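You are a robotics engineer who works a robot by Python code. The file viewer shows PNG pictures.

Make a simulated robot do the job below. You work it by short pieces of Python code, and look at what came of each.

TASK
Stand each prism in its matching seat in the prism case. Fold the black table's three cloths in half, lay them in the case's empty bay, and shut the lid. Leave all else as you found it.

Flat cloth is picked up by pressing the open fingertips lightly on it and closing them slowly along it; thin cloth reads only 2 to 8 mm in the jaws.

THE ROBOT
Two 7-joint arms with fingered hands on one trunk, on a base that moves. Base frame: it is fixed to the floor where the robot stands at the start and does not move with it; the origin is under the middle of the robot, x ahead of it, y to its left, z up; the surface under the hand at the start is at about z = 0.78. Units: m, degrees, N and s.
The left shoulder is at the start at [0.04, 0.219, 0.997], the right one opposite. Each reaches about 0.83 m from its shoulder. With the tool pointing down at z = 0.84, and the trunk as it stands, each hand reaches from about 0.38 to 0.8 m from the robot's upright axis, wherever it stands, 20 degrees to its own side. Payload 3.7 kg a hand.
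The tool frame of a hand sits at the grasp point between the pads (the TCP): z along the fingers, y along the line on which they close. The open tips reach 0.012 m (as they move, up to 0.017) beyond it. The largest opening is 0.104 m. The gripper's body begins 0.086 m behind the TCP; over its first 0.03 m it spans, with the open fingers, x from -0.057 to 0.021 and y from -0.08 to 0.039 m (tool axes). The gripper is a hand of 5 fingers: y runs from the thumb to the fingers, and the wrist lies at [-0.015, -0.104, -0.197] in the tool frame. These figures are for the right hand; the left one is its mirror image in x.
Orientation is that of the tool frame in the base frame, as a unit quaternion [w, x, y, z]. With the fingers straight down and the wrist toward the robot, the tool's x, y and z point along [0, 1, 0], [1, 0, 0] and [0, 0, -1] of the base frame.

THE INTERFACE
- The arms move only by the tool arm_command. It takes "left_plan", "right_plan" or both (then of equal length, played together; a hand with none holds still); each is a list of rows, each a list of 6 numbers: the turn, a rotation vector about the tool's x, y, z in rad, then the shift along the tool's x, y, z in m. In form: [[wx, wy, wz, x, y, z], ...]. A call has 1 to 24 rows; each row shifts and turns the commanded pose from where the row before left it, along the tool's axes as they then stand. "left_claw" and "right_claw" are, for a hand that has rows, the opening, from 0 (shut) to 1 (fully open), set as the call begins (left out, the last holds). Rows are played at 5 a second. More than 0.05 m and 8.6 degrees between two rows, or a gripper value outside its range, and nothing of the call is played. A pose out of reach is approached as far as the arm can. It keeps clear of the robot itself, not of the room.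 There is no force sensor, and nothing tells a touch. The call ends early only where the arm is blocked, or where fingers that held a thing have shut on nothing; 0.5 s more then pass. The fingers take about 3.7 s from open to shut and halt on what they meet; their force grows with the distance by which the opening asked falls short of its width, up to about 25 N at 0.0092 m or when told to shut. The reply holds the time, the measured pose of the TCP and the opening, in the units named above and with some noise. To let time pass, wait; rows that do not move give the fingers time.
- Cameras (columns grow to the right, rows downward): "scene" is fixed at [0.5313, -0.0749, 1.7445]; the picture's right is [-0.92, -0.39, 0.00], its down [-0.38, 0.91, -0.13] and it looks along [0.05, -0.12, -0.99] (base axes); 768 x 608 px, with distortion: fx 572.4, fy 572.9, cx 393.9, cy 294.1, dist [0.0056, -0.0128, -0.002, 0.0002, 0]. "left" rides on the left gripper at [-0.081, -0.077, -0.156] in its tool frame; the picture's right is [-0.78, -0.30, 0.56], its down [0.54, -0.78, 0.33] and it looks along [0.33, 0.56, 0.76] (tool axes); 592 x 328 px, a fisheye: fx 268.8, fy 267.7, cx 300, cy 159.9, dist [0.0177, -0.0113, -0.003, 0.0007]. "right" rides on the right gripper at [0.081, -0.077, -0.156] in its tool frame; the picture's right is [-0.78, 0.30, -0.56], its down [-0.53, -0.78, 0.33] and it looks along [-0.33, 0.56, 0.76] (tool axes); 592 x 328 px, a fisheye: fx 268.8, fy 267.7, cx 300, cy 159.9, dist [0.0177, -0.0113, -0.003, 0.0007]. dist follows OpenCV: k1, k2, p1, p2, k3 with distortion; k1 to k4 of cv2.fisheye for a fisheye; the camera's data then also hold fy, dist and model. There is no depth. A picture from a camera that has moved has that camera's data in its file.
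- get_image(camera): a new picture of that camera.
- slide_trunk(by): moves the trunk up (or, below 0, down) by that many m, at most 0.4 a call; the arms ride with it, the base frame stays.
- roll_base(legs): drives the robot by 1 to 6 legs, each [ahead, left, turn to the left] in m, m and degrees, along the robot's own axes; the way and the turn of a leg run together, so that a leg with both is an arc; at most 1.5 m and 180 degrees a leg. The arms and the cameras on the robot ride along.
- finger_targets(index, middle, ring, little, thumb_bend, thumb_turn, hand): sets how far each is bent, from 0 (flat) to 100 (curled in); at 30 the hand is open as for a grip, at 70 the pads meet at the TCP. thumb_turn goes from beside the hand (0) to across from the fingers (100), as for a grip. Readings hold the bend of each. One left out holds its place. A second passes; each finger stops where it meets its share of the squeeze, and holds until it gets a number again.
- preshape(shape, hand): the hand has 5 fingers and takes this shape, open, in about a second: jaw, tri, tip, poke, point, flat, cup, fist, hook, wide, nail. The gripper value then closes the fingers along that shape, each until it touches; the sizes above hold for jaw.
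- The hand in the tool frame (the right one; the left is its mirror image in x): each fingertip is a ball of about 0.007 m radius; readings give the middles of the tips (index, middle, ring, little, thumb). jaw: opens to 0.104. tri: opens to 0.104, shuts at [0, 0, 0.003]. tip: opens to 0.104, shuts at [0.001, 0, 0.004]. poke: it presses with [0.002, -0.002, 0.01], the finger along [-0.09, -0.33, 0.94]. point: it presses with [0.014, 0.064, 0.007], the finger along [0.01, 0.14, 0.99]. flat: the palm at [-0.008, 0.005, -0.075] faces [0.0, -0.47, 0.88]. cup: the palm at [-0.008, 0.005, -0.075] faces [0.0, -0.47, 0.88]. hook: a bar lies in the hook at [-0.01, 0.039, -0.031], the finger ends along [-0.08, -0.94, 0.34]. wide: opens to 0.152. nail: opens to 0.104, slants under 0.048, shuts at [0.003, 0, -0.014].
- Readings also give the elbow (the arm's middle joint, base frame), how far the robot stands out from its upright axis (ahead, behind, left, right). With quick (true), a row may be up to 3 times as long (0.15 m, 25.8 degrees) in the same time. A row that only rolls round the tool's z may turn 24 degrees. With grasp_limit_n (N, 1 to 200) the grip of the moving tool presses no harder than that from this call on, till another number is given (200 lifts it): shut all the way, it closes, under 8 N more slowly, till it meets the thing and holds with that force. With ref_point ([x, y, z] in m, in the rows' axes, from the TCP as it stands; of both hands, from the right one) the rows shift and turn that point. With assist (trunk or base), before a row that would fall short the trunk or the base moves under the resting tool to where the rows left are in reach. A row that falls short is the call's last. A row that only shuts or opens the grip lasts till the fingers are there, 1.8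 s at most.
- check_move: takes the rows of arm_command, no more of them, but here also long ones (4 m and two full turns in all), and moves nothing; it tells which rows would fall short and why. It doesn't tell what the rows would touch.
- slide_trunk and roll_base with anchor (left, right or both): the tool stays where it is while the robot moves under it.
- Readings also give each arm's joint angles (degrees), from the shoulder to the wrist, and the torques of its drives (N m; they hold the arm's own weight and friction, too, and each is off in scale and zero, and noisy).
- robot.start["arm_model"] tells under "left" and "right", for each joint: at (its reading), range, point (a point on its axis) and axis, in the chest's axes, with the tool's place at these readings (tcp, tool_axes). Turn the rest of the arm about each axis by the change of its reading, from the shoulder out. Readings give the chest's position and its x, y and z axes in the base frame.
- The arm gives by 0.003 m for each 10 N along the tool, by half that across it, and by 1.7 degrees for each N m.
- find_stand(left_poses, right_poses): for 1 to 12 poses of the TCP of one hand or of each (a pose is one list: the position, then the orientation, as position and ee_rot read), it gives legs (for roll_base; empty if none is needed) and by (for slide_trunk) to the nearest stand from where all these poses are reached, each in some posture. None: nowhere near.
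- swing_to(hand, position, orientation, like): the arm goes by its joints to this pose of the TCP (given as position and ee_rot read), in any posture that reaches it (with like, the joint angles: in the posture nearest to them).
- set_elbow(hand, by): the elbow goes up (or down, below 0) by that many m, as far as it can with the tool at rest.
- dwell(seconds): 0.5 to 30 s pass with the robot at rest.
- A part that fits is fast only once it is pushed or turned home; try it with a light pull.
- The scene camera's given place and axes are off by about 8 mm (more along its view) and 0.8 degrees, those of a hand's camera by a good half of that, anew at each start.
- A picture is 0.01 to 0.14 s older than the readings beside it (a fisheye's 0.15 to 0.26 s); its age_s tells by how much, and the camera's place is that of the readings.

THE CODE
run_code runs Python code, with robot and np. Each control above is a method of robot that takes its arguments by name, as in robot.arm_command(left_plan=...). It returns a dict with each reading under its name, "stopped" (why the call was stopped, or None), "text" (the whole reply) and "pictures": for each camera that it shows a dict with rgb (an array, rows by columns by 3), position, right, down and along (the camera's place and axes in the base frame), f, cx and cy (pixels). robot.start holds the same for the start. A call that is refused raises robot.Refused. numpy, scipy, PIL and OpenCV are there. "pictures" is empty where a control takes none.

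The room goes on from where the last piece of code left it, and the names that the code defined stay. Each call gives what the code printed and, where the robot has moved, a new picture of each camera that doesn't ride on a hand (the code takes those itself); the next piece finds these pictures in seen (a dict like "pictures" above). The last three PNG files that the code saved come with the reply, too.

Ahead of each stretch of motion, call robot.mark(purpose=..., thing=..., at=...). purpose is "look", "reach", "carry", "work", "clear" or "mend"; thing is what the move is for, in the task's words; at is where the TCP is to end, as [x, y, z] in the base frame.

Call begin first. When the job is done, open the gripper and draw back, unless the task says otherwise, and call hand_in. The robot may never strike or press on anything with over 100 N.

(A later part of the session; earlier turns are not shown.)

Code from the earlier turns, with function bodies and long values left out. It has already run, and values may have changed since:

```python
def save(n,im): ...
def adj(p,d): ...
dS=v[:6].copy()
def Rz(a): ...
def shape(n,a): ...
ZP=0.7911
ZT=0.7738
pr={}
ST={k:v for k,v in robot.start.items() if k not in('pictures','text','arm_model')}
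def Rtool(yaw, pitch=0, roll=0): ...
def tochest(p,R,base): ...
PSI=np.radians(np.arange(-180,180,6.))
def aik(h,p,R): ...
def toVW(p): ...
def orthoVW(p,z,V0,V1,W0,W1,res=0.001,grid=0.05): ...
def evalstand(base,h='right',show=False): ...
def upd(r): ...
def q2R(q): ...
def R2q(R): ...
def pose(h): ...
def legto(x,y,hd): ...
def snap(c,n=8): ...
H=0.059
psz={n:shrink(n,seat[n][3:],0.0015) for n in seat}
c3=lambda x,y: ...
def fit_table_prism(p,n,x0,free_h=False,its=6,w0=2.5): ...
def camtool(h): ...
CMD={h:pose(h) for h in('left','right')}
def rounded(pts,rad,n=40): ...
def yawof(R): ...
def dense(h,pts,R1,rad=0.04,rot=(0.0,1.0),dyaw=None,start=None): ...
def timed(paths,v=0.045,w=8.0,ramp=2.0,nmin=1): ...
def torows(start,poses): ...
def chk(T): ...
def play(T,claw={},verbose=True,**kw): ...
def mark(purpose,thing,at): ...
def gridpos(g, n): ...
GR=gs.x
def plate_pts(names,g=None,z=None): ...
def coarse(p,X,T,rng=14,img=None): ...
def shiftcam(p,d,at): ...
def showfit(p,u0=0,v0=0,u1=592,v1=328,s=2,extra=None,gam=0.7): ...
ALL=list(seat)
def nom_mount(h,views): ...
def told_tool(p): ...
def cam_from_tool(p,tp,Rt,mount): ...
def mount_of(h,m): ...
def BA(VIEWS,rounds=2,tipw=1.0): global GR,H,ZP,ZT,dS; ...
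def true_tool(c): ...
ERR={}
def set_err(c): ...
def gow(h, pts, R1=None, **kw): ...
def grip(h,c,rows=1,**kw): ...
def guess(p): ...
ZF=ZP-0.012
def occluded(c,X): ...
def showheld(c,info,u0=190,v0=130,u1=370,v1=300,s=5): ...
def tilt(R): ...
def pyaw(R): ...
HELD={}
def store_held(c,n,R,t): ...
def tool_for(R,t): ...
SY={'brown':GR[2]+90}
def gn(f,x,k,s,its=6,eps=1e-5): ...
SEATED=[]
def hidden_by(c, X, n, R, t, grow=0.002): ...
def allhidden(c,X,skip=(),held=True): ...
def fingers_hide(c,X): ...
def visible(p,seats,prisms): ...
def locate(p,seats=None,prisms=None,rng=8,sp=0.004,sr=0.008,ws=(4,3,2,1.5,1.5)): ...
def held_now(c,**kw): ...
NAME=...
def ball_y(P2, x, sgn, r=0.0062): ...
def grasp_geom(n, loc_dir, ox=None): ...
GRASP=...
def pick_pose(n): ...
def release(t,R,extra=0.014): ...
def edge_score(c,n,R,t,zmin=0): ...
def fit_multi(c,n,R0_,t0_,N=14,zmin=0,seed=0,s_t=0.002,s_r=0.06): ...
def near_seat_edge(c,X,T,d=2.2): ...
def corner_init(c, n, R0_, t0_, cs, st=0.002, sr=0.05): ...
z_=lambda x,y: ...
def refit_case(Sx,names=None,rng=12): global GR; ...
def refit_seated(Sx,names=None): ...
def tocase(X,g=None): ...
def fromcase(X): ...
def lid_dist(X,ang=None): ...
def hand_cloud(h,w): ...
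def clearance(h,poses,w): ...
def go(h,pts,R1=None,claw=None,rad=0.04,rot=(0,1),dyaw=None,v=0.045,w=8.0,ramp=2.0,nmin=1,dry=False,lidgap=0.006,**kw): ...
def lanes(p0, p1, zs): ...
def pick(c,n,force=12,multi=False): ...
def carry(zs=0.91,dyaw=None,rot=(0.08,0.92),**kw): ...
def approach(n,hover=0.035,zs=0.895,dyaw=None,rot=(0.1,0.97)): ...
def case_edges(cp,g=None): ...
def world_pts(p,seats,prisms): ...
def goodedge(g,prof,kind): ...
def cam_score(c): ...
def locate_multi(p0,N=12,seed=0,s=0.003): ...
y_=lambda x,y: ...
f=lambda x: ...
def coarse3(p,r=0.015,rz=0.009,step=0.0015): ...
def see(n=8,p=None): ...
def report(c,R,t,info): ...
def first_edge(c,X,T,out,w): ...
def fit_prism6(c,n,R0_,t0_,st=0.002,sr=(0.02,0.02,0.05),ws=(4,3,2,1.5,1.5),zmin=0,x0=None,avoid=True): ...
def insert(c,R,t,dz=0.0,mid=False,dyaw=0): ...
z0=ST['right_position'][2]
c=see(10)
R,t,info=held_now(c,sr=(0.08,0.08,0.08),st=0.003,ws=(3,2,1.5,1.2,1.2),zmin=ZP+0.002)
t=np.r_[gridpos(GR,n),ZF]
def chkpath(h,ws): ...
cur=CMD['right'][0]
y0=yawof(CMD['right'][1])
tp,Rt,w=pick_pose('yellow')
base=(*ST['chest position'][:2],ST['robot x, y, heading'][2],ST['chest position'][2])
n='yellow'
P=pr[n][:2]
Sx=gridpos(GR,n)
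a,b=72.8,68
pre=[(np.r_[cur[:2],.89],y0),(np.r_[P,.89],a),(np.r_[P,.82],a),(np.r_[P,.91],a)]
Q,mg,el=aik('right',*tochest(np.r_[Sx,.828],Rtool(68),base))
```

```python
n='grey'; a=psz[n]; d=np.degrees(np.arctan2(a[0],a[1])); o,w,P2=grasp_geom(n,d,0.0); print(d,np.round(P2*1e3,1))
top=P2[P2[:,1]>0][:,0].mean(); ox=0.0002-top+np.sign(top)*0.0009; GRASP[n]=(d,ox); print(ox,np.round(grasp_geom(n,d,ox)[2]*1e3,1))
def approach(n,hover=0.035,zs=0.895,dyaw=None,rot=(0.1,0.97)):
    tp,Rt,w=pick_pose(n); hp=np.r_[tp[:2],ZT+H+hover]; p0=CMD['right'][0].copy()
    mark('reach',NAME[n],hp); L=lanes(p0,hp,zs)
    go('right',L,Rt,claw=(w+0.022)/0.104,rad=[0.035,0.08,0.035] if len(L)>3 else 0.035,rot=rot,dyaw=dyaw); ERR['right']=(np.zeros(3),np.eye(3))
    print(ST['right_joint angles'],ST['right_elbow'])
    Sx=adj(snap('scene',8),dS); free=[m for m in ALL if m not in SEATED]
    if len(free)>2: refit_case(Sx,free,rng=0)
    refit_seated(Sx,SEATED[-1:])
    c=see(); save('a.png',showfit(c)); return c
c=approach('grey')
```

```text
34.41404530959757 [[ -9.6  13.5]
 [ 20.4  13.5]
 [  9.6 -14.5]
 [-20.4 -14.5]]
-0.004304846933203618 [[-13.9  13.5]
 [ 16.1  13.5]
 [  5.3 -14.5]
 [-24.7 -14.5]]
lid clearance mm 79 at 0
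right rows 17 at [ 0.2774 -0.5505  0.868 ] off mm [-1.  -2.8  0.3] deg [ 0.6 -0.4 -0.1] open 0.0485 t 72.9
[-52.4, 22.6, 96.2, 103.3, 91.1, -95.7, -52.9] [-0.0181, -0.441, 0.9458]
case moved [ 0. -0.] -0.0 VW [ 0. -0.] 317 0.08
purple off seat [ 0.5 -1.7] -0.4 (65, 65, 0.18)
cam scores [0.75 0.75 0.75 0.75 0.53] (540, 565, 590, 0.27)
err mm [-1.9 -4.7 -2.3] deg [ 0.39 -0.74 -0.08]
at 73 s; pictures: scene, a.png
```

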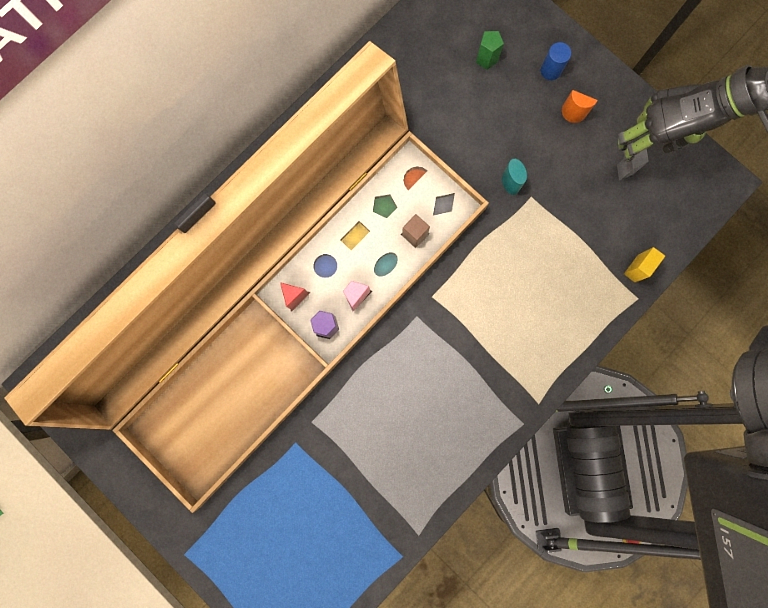

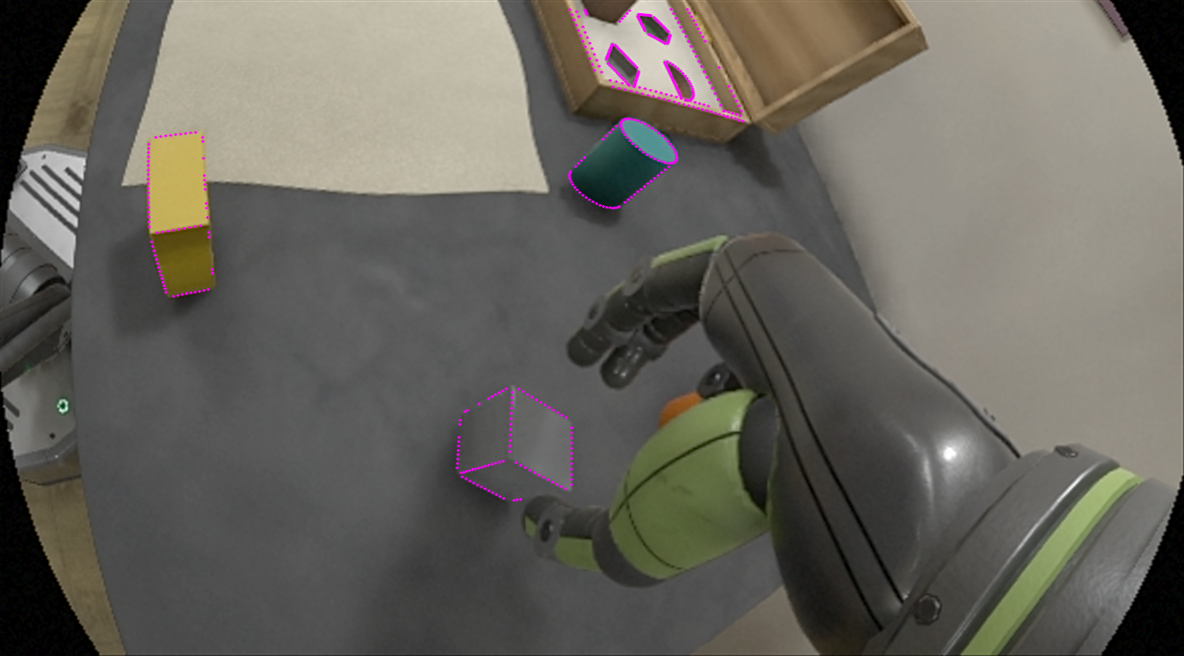

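```python
def carry(zs=0.91,dyaw=None,rot=(0.08,0.92),**kw):
    n=HELD['n']; yaw=SY[n]; tp,Rt=tool_for(Rz(yaw),np.r_[gridpos(GR,n),ZP+0.012]); p0=CMD['right'][0]+ERR['right'][0]
    L=lanes(p0,tp,zs); rad=[0.04,0.08,0.04] if len(L)>3 else 0.04; et,eR=ERR['right']
    T=timed({'right':dense('right',[p-et for p in L],eR.T@Rt,rad,rot,dyaw)}); T['right']=T['right']+[(tp-et-[0,0,0.03],eR.T@Rt)]; k=chk(T); assert 'every row' in k,k
    mark('carry',NAME[n],tp)
    gow('right',L,Rt,rad=rad,rot=rot,dyaw=dyaw,**kw)
    print(ST['right_joint angles'],ST['right_elbow'],[ST['right_fingertips'][i] for i in(0,1,4)])
    c=see(10); R,t,info=held_now(c,sr=(0.03,0.03,0.06 if n!='blue' else 1e-4),ws=(3,2,1.5,1.2,1.2)); report(c,R,t,info); return c,R,t,info
c,R,t,info=pick(c,n)
assert np.abs(tilt(R)).max()<4 and ST['right_opening']>0.02 and info['fit'][0]>0.7*info['fit'][1]
c,R,t,info=carry()
```

```text
local [-0.2 -0. ] -0.0 (141, 149, 0.32)
lid clearance mm 325 at 4
right rows 5 at [ 0.2796 -0.5447  0.822 ] off mm [-0.6 -1.6 -0.5] deg [ 0.8 -0.2 -0. ] open 0.0416 t 74.1
opening 0.0223 tips [[0.0087, 0.0163, 0.0037], [-0.0091, 0.0175, 0.004], [-0.0009, -0.022, 0.0028]] t 75.8
held in tool mm [-4.3 -0.5 46.8] axis [ 0. -0.]
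(345, 358, 387, 0.25)
err mm [-0.5 -3.1 -2.8] deg [ 0.59 -0.64 -0.16]
score 0.74 (96, 98, 0.28)
moved mm [ 0.4 -0.6 -0.7] tilt [2.26 0.84] yaw 2.0
held in tool mm [-6.1 -2.4 46.9] axis [-0.   2.4]
lid clearance mm 75 at 11
right rows 12 at [ 0.554  -0.362   0.8571] off mm [-1.  -1.8  1.7] deg [0.4 0.  0.2] open 0.0221 t 79.3
[-34.9, 57.9, 47.1, 109.9, 59.0, -67.3, 13.1] [0.1781, -0.4921, 0.9842] [[0.0087, 0.0163, 0.0037], [-0.0083, 0.0165, 0.0037], [0.0003, -0.0227, 0.002]]
cam scores [0.83 0.83 0.83 0.83 0.83] (596, 620, 636, 0.24)
err mm [ 1.4 -0.7  0.4] deg [0.25 0.26 0.12]
shift mm [-0.2  0.3 -0.5] deg [ 0.4 -1.3  0.6] (97, 99, 0.27) tilt [-0.43 -0.1 ]
to seat mm [ 1.9  2.7 14.7] yaw 0.9 [0.6 0.4 1. ]
at 79 s; pictures: scene, a.png, b.png, c.png
```

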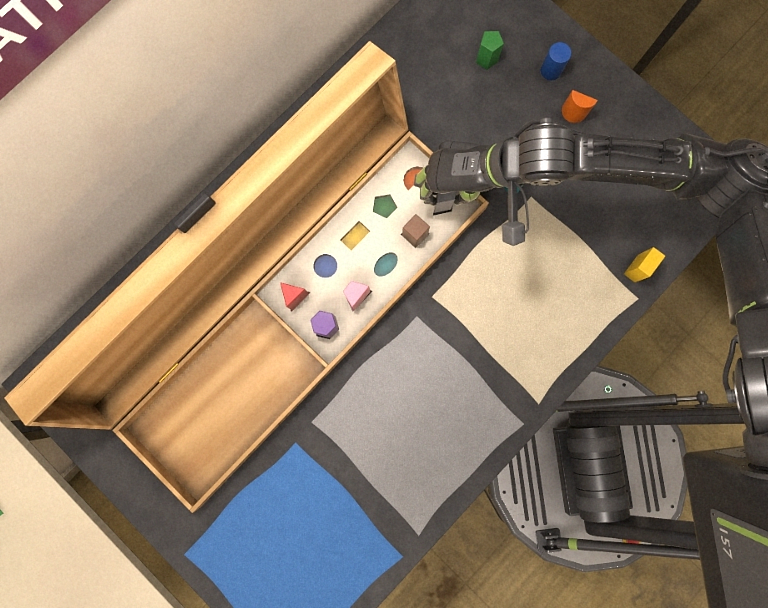

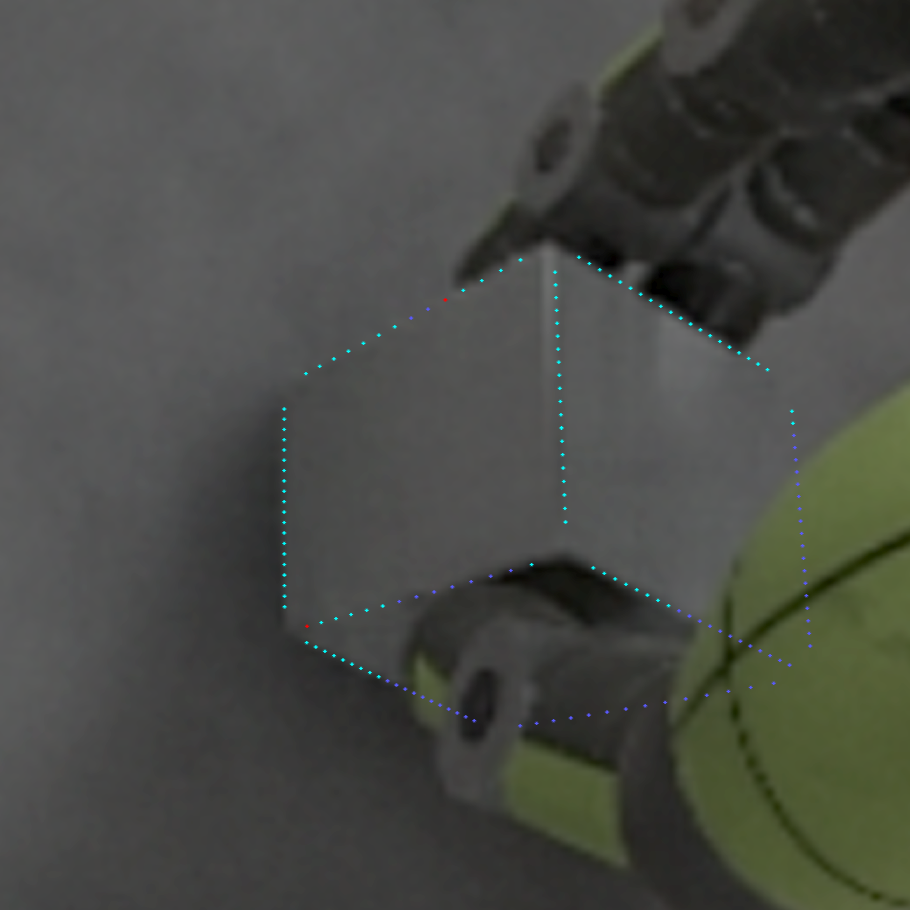

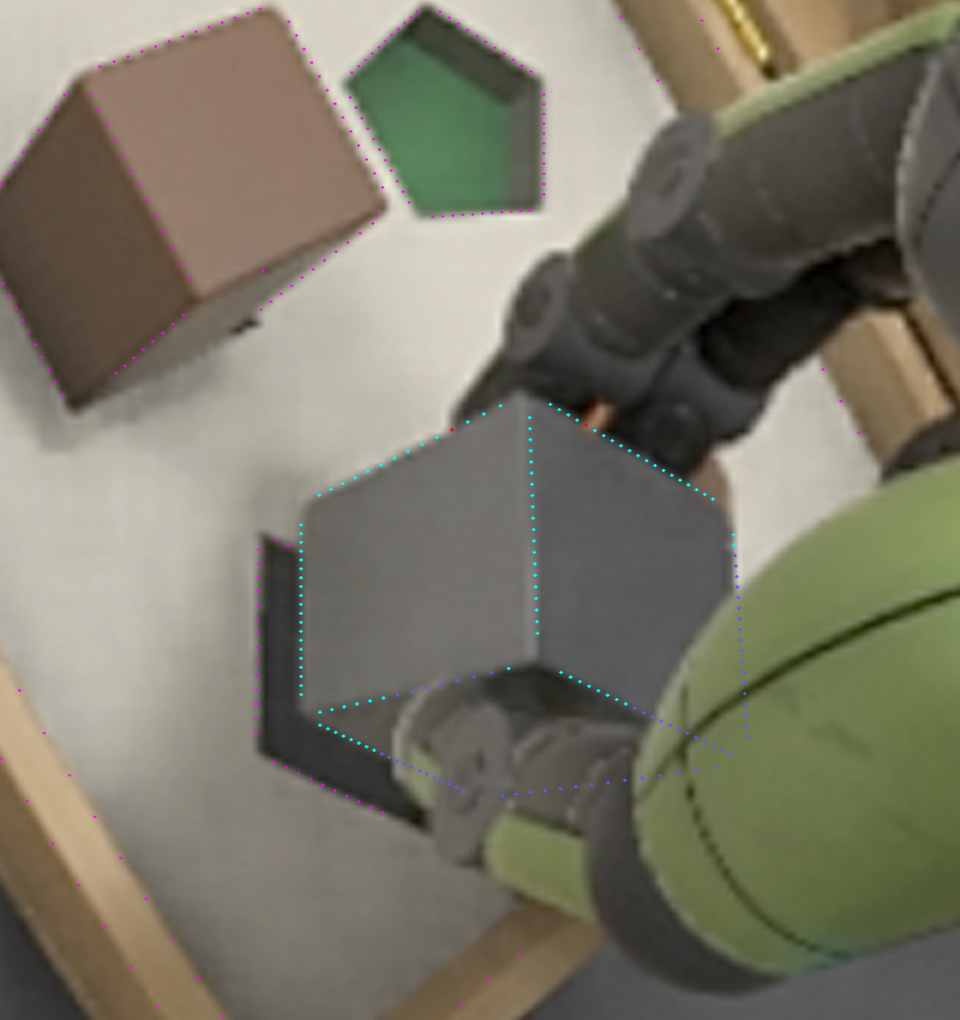

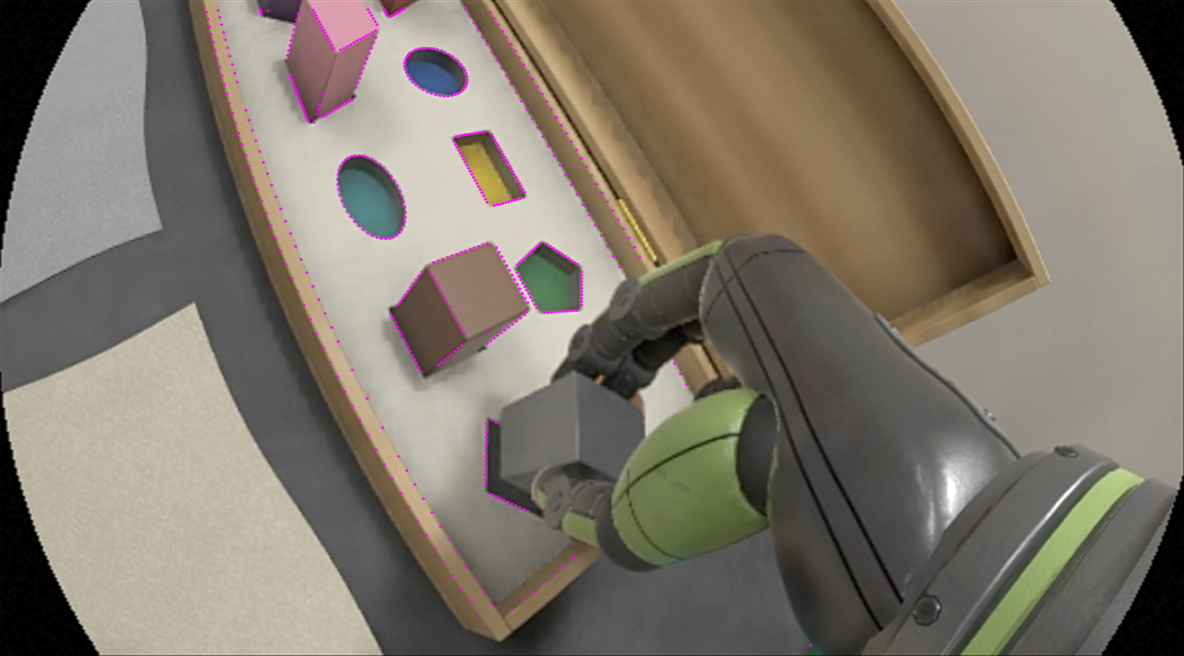

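```python
c,R,t,ok=insert(c,R,t,mid=True)
if ok:
    import shutil; shutil.copy('a.png','b.png')
    release(t,R,0.02); c=approach('teal')
```

```text
held in tool mm [-5.6 -1.5 47.4] axis [-0.2  1. ]
err mm [ 1.4 -0.7  0.4] deg [0.25 0.26 0.12]
lid clearance mm 72 at 4
right rows 5 at [ 0.5521 -0.3641  0.8374] off mm [-1.4 -1.3  1.7] deg [0.5 0.1 0.3] open 0.0221 t 80.7
score 0.82
shift mm [ 0.2 -0.  -0.4] deg [-0.2 -0.7  0.1] (69, 69, 0.32) tilt [-0.45  0.24]
to seat floor mm [-0.7 -1.3  7.8] yaw 0.2
lid clearance mm 70 at 2
right rows 3 at [ 0.5522 -0.3644  0.8308] off mm [-1.3 -1.6  2.1] deg [0.5 0.1 0.3] open 0.0225 t 81.8
score 0.82
shift mm [0.1 0.3 0.1] deg [-1.3 -1.1 -1.7] (62, 64, 0.17) tilt [-0.88  1.33]
to seat floor mm [-0.4 -2.2  1. ] yaw -1.7
err mm [ 0.3 -2.2  1.2] deg [0.28 0.48 0.21]
seated
opening 0.0443 tips [[0.0088, 0.0287, 0.004], [-0.0092, 0.0291, 0.0037], [-0.0004, -0.0299, 0.0037]] t 83.3
lid clearance mm 65 at 0
right rows 7 at [ 0.4586 -0.4571  0.8688] off mm [-2.1 -2.6  1.1] deg [ 0.6 -0.3 -0. ] open 0.0477 t 85.1
[-41.7, 47.0, 71.5, 98.8, 87.6, -85.8, -43.5] [0.1181, -0.4879, 0.964]
case moved [-0. -0.] 0.01 VW [-0. -0.] 261 0.07
grey off seat [-1.   0.4] -0.8 (57, 60, 0.34)
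cam scores [0.76 0.76 0.76 0.76 0.76] (693, 721, 737, 0.28)
err mm [-0.3 -2.4  2.8] deg [ 0.38 -0.6  -0.07]
at 85 s; pictures: scene, b.png, a.png
```

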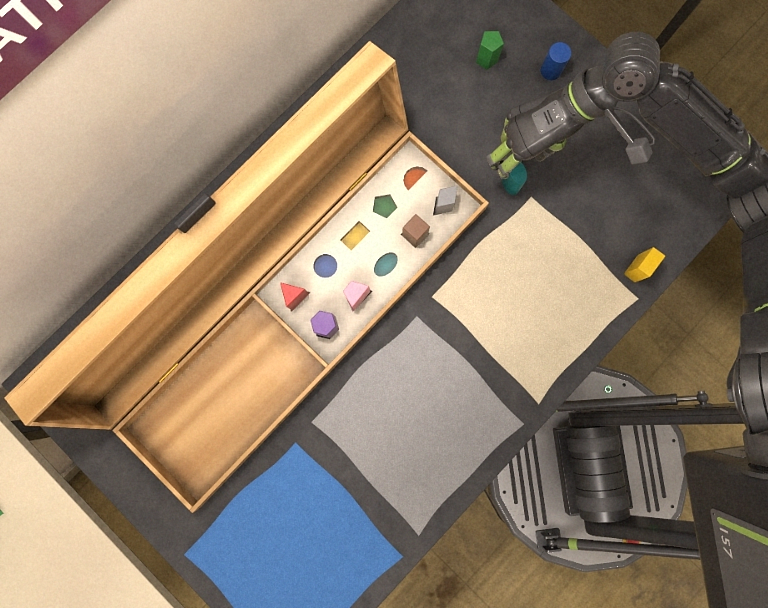

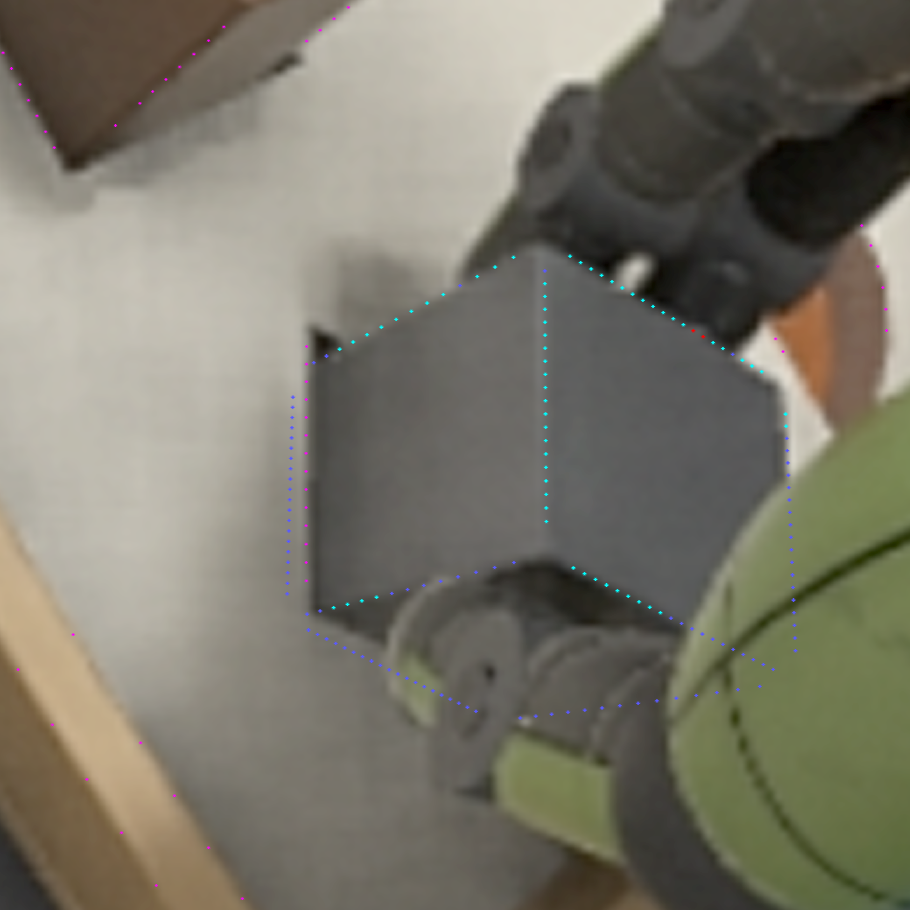

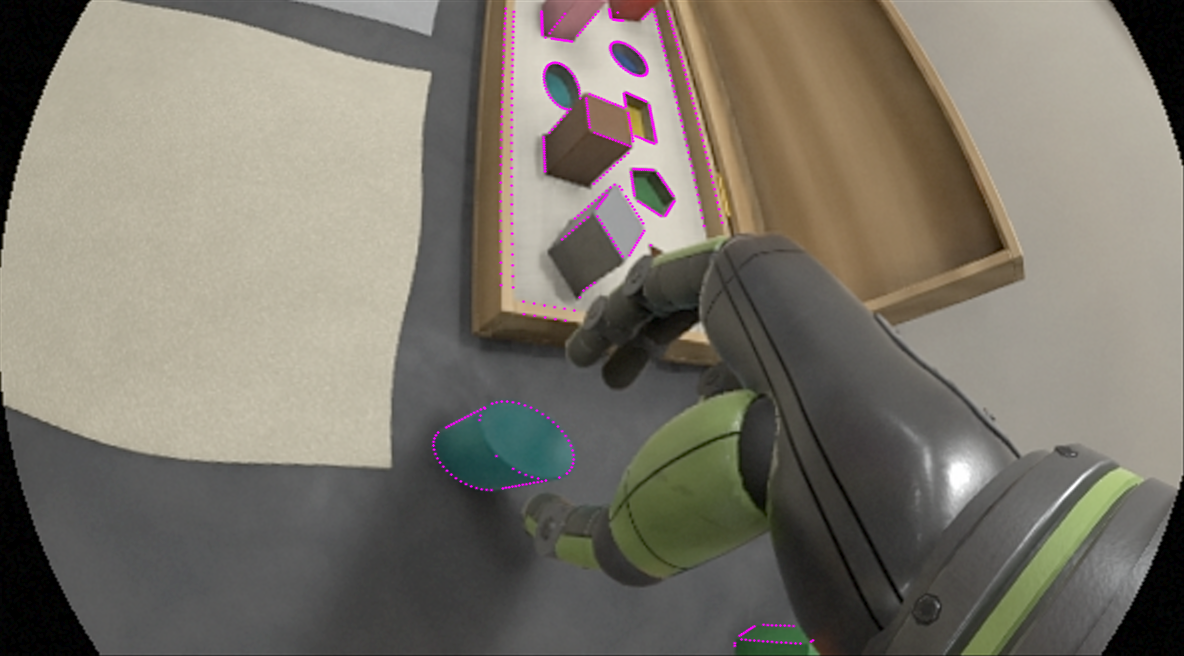

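```python
n='teal'
c,R,t,info=pick(c,n)
assert np.abs(tilt(R)).max()<4 and ST['right_opening']>0.02 and info['fit'][0]>0.7*info['fit'][1]
c,R,t,info=carry()
```

```text
local [ 0.3 -0. ] -2.2 (89, 93, 0.31)
lid clearance mm 122 at 4
right rows 5 at [ 0.4591 -0.4538  0.8187] off mm [-2.2 -1.7  1.3] deg [ 0.5 -0.3  0.2] open 0.0399 t 86.4
opening 0.021 tips [[0.0094, 0.018, 0.0037], [-0.0096, 0.0171, 0.004], [0.0003, -0.0191, 0.003]] t 87.9
held in tool mm [ 0.5 -0.1 46.8] axis [ 0. -0.]
(409, 422, 436, 0.24)
err mm [-1.3 -3.5  0.8] deg [ 0.08 -0.31 -0.23]
score 0.77 (64, 67, 0.23)
moved mm [-1.7  0.1  2.4] tilt [1.13 1.4 ] yaw -0.0
held in tool mm [ 1.8  0.4 42.3] axis [0.3 1.3]
lid clearance mm 93 at 11
right rows 12 at [ 0.6075 -0.2346  0.8504] off mm [-1.2 -1.5  3.2] deg [0.5 0.1 0.1] open 0.0206 t 90.8
[-52.3, 109.4, 30.1, 108.7, 51.6, -63.6, 100.2] [0.3461, -0.4251, 1.1749] [[0.0094, 0.018, 0.0037], [-0.0096, 0.0171, 0.004], [0.0003, -0.0191, 0.003]]
cam scores [0.78 0.78 0.78 0.49 0.38] (590, 603, 630, 0.3)
err mm [2.4 2.2 2.9] deg [ 0.42  0.47 -0.  ]
shift mm [-0.8  0.3  0.1] deg [-1.  -0.7  0.4] (64, 66, 0.25) tilt [0.1  0.67]
to seat mm [ 2.8  5.5 14.2] yaw 0.6 [0.4 0.5 1. ]
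at 91 s; pictures: scene, a.png, b.png, c.png
```

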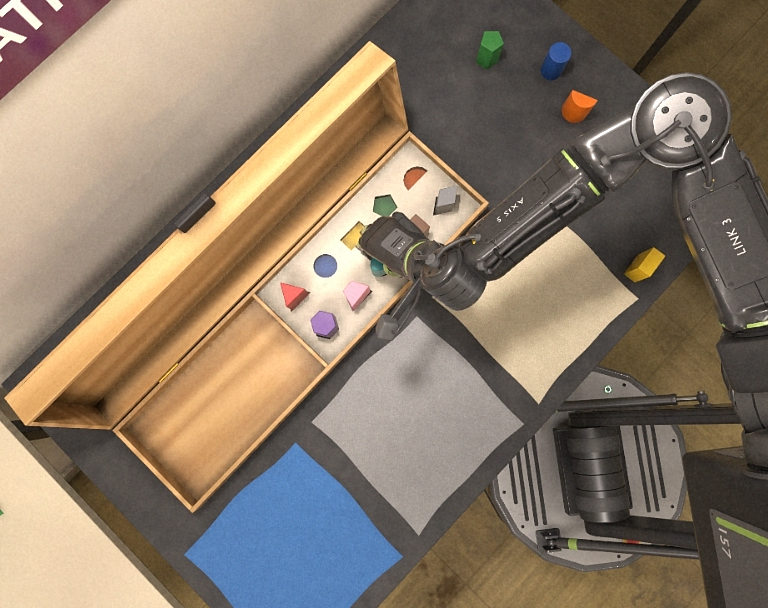

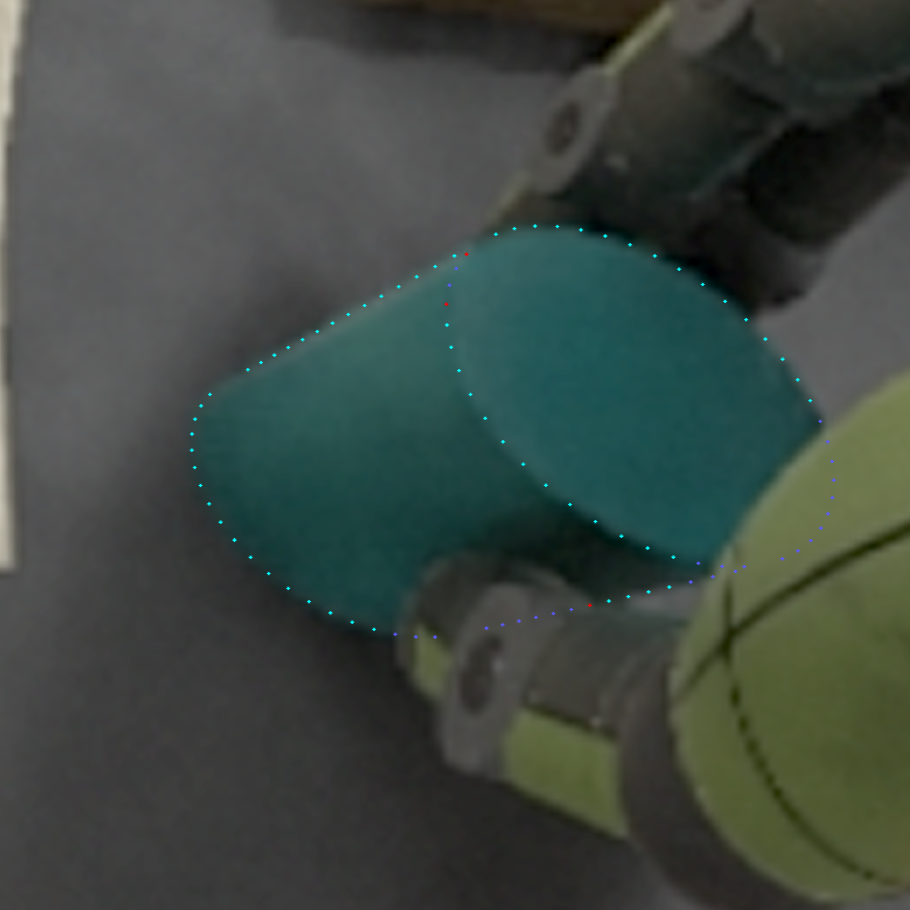

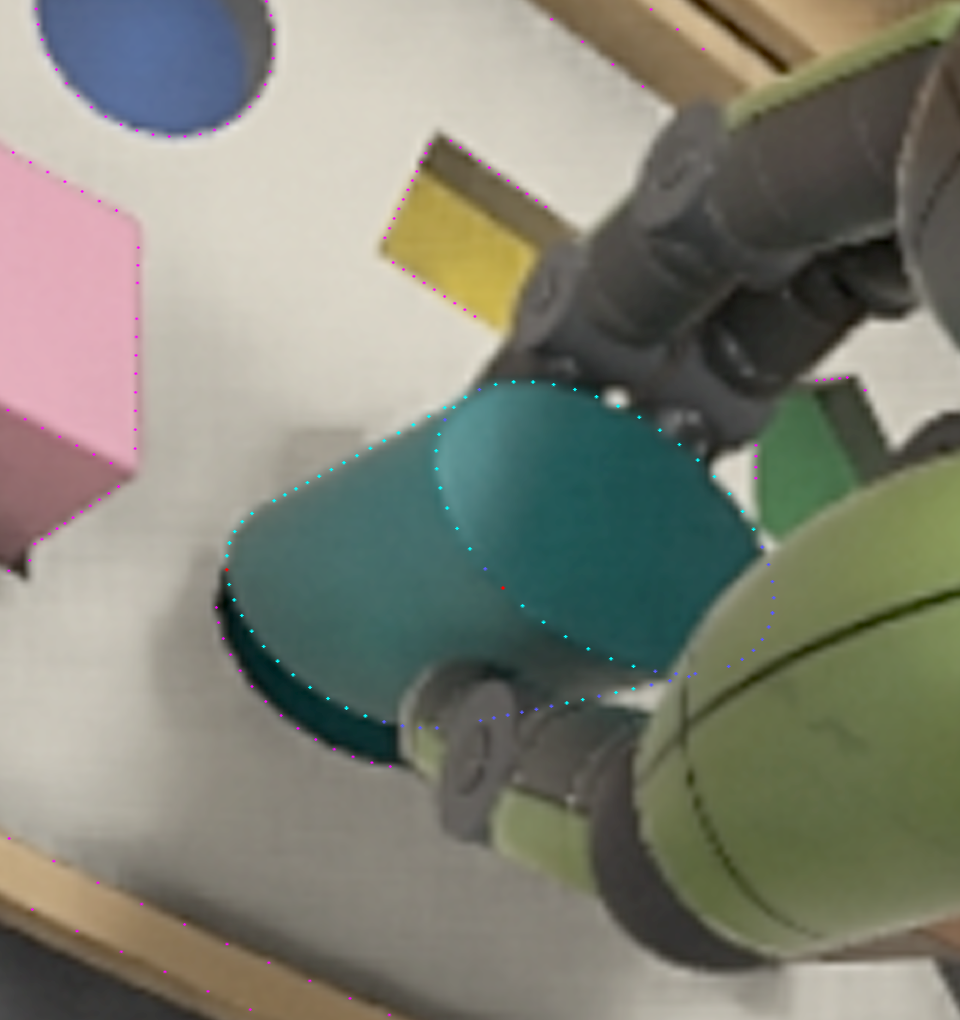

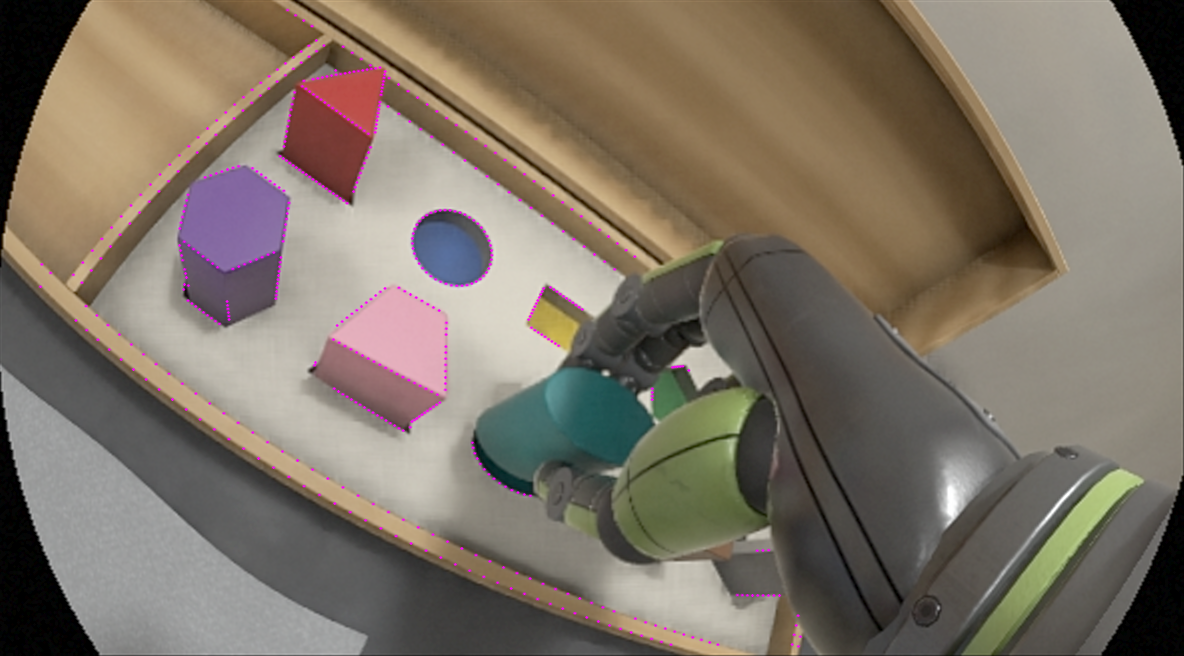

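```python
def unbias(c,t,d): r=t+[0,0,0.03]-c['position']; return t+r/np.linalg.norm(r)*d
t=unbias(c,t,0.0024); print((t-np.r_[gridpos(GR,n),ZP])*1e3)
c,R,t,ok=insert(c,R,t,mid=True)
```

```text
[ 3.3159  4.3263 12.1848]
held in tool mm [ 0.4  1.2 44.2] axis [1.  0.3]
err mm [2.4 2.2 2.9] deg [ 0.42  0.47 -0.  ]
lid clearance mm 91 at 4
right rows 5 at [ 0.6043 -0.2392  0.8327] off mm [-1.  -1.3  2.7] deg [ 0.  -0.1  0.2] open 0.0206 t 92.1
score 0.77
shift mm [ 0.4 -0.   0.3] deg [-0.4 -0.9  1.1] (48, 51, 0.28) tilt [-1.18  0.69]
to seat floor mm [ 1.6 -0.2  7.5] yaw 1.3
lid clearance mm 90 at 2
right rows 3 at [ 0.6044 -0.2399  0.8259] off mm [-0.9 -2.   2.9] deg [-0.  -0.2  0.2] open 0.0206 t 93.1
score 0.77
shift mm [ 0.6 -0.2 -0.1] deg [-0.2 -1.2  1.7] (43, 46, 0.27) tilt [-1.47  0.6 ]
to seat floor mm [ 1.9  0.1 -1.1] yaw 1.9
err mm [2.5 3.  1.8] deg [-0.02  0.17  0.15]
seated
at 93 s; pictures: scene, a.png
```

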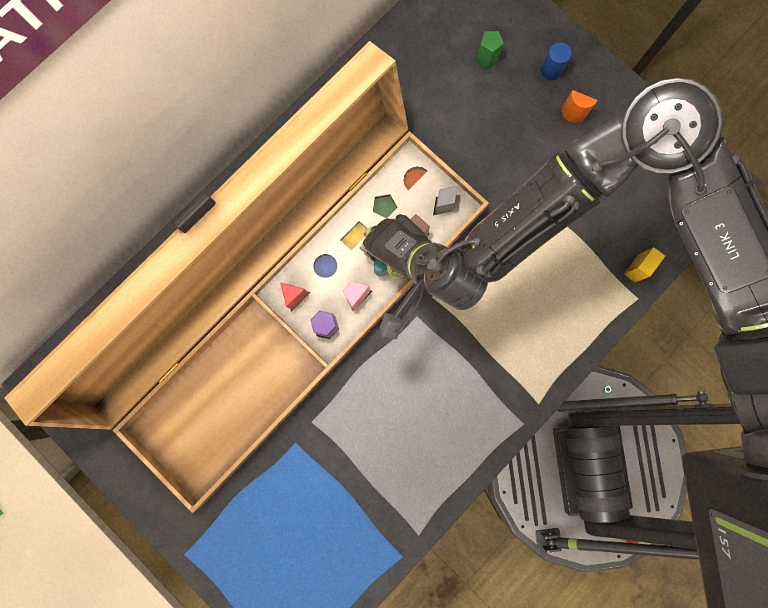

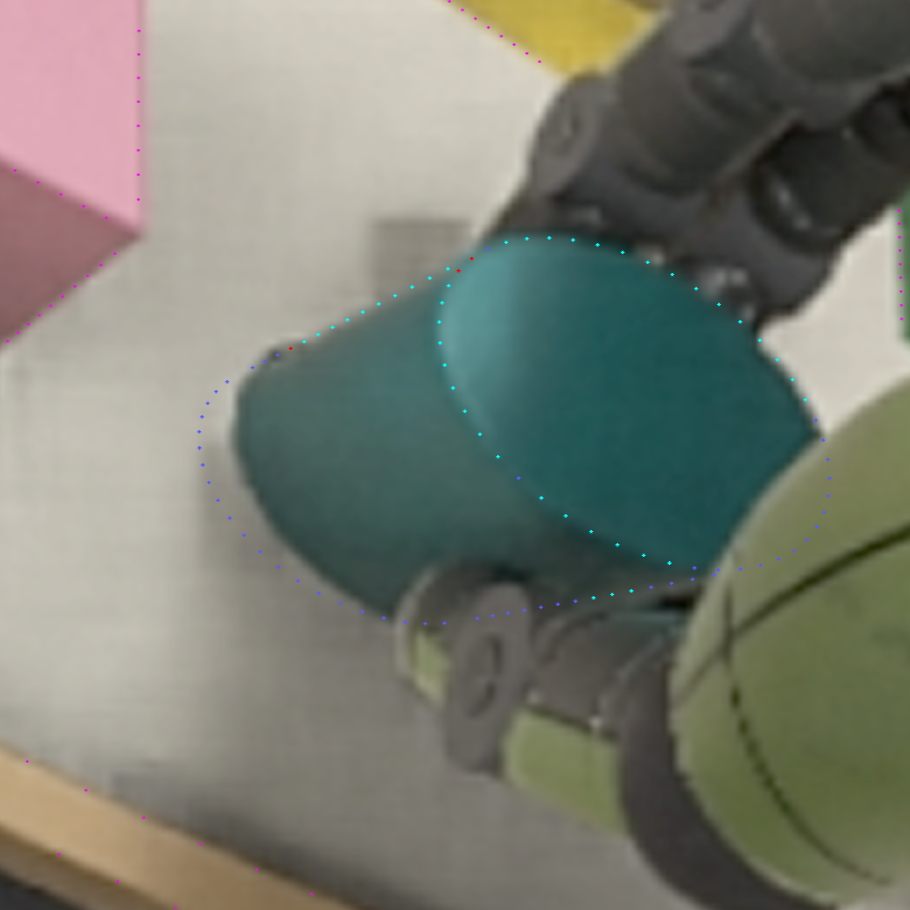

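```python
release(np.r_[gridpos(GR,n),ZF],R,0.02)
cur=CMD['right'][0]; y0=yawof(CMD['right'][1]); n='orange'; P=pr[n][:2]; Sx=gridpos(GR,n); a,b=87.7,-22
k=chkpath('right',[(np.r_[cur[:2],.89],y0),(np.r_[P,.89],a),(np.r_[P,.815],a),(np.r_[P,.91],a),(np.r_[Sx,.91],b),(np.r_[Sx,.822],b)]); print(k); assert 'every row' in k[1]
c=approach(n)
```

```text
opening 0.0422 tips [[0.0091, 0.0274, 0.0041], [-0.0087, 0.0276, 0.0029], [0.0003, -0.0293, 0.0026]] t 94.6
(14, 'every row is in reach')
lid clearance mm 84 at 0
right rows 18 at [ 0.3995 -0.6121  0.8676] off mm [-1.  -1.6 -0.1] deg [ 0.5  0.1 -0.3] open 0.0422 t 99.4
[-53.0, 69.8, 73.8, 40.6, 99.4, -114.3, -120.2] [0.198, -0.512, 1.0589]
case moved [-0. -0.] 0.01 VW [-0. -0.] 213 0.07
teal off seat [-0.   0.6] 1.7 (45, 45, 0.14)
cam scores [0.76 0.76 0.62 0.58 0.39] (1017, 1063, 1139, 0.26)
err mm [ 1.8 -3.4 -1.7] deg [ 0.3  -0.69 -0.46]
at 99 s; pictures: scene, a.png
```

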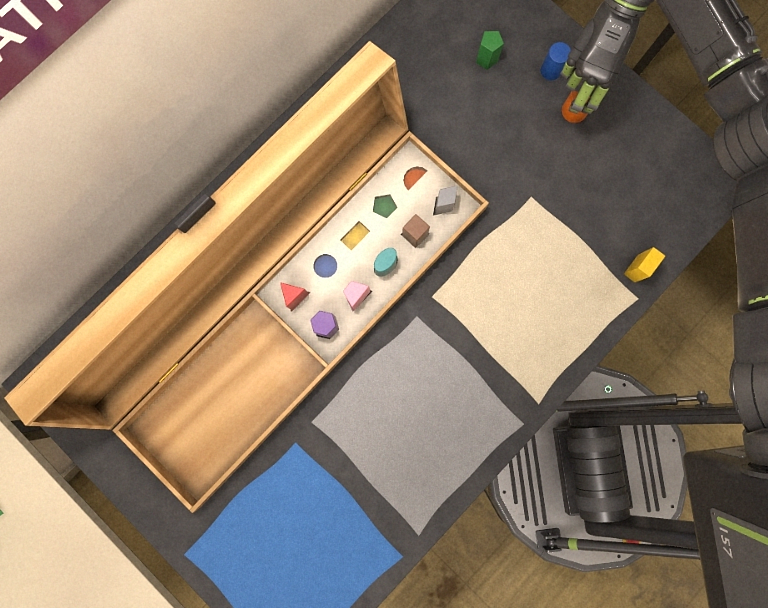

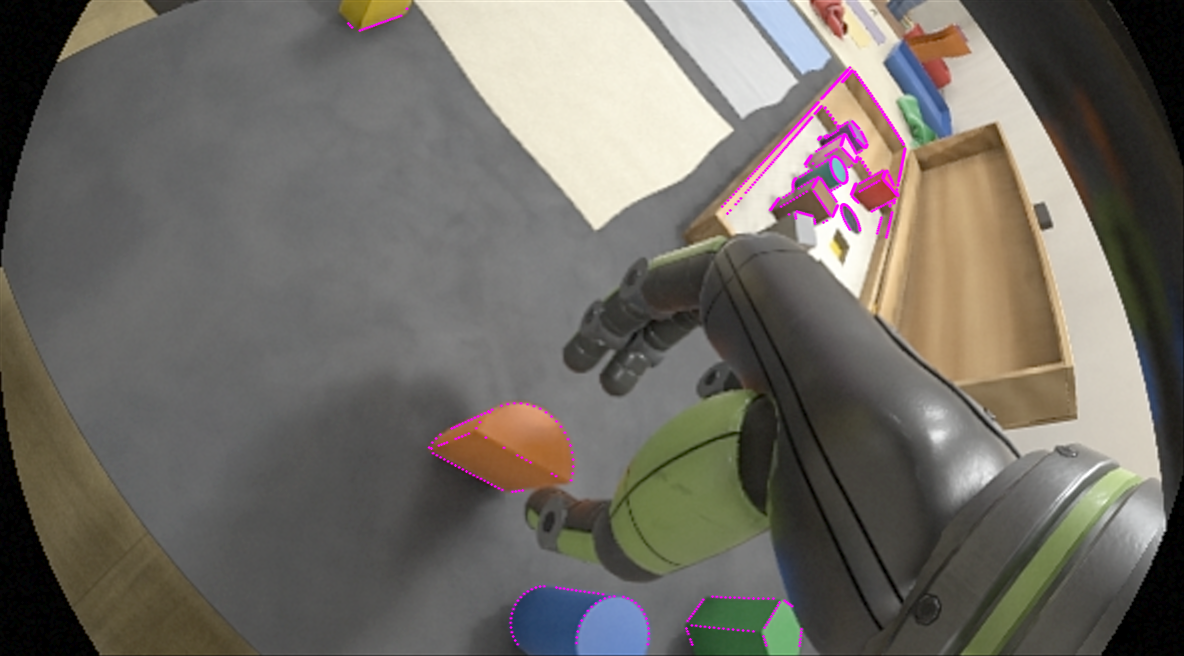

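```python
def bias_of(c,n,R,t):
    P2=shape(n,psz[n]); low=(np.c_[P2,0*P2[:,0]]@R.T+t)[:,2].min()-ZT; print('lowest point over table mm',round(low*1e3,1)); return float(np.clip(low/0.87,-0.002,0.003))*0.7
c,R,t,info=pick(c,n); BIAS=bias_of(c,n,R,t); print(ST['right_joint angles'])
assert np.abs(tilt(R)).max()<4 and ST['right_opening']>0.014 and info['fit'][0]>0.7*info['fit'][1]
c,R,t,info=carry()
```

```text
local [0.1 0.3] 0.0 (117, 125, 0.29)
lid clearance mm 223 at 4
right rows 5 at [ 0.3981 -0.6081  0.8218] off mm [-0.7 -1.4 -0.1] deg [ 0.2 -0.1 -0.2] open 0.0353 t 100.6
opening 0.0185 tips [[0.0079, 0.0151, 0.0043], [-0.0093, 0.0141, 0.0024], [-0.0005, -0.0171, 0.0027]] t 102.3
held in tool mm [ 0.5  0.1 46.8] axis [-0.  0.]
(906, 947, 1023, 0.24)
err mm [ 1.4 -2.8 -0.6] deg [ 0.05 -0.68 -0.42]
score 0.84 (92, 98, 0.24)
moved mm [ 0.2 -0.2  1.6] tilt [-0.86  1.75] yaw 1.5
held in tool mm [-0.2 -0.4 46.3] axis [0.9 1.5]
lowest point over table mm 1.2
[-46.9, 68.2, 62.7, 39.5, 100.0, -109.6, -123.5]
lid clearance mm 22 at 17
right rows 18 at [ 0.6197 -0.396   0.8543] off mm [-1.4 -1.7  1.8] deg [-0.   0.1  0.2] open 0.0183 t 106.4
[-47.4, 81.0, 41.5, 98.1, 50.2, -63.4, 62.6] [0.2502, -0.4969, 1.0811] [[0.0079, 0.0151, 0.0043], [-0.0093, 0.0141, 0.0024], [-0.0005, -0.0171, 0.0027]]
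cam scores [0.77 0.77 0.77 0.77 0.77] (487, 507, 513, 0.3)
err mm [ 3.  -0.4  0.5] deg [0.08 0.48 0.1 ]
shift mm [-0.5 -0.4 -0.2] deg [-0.1 -0.1 -2.4] (96, 97, 0.2) tilt [ 1.08 -0.01]
to seat mm [ 0.2  2.  12.9] yaw -1.9 [0.4 0.6 1.3]
at 106 s; pictures: scene, a.png, b.png, c.png
```

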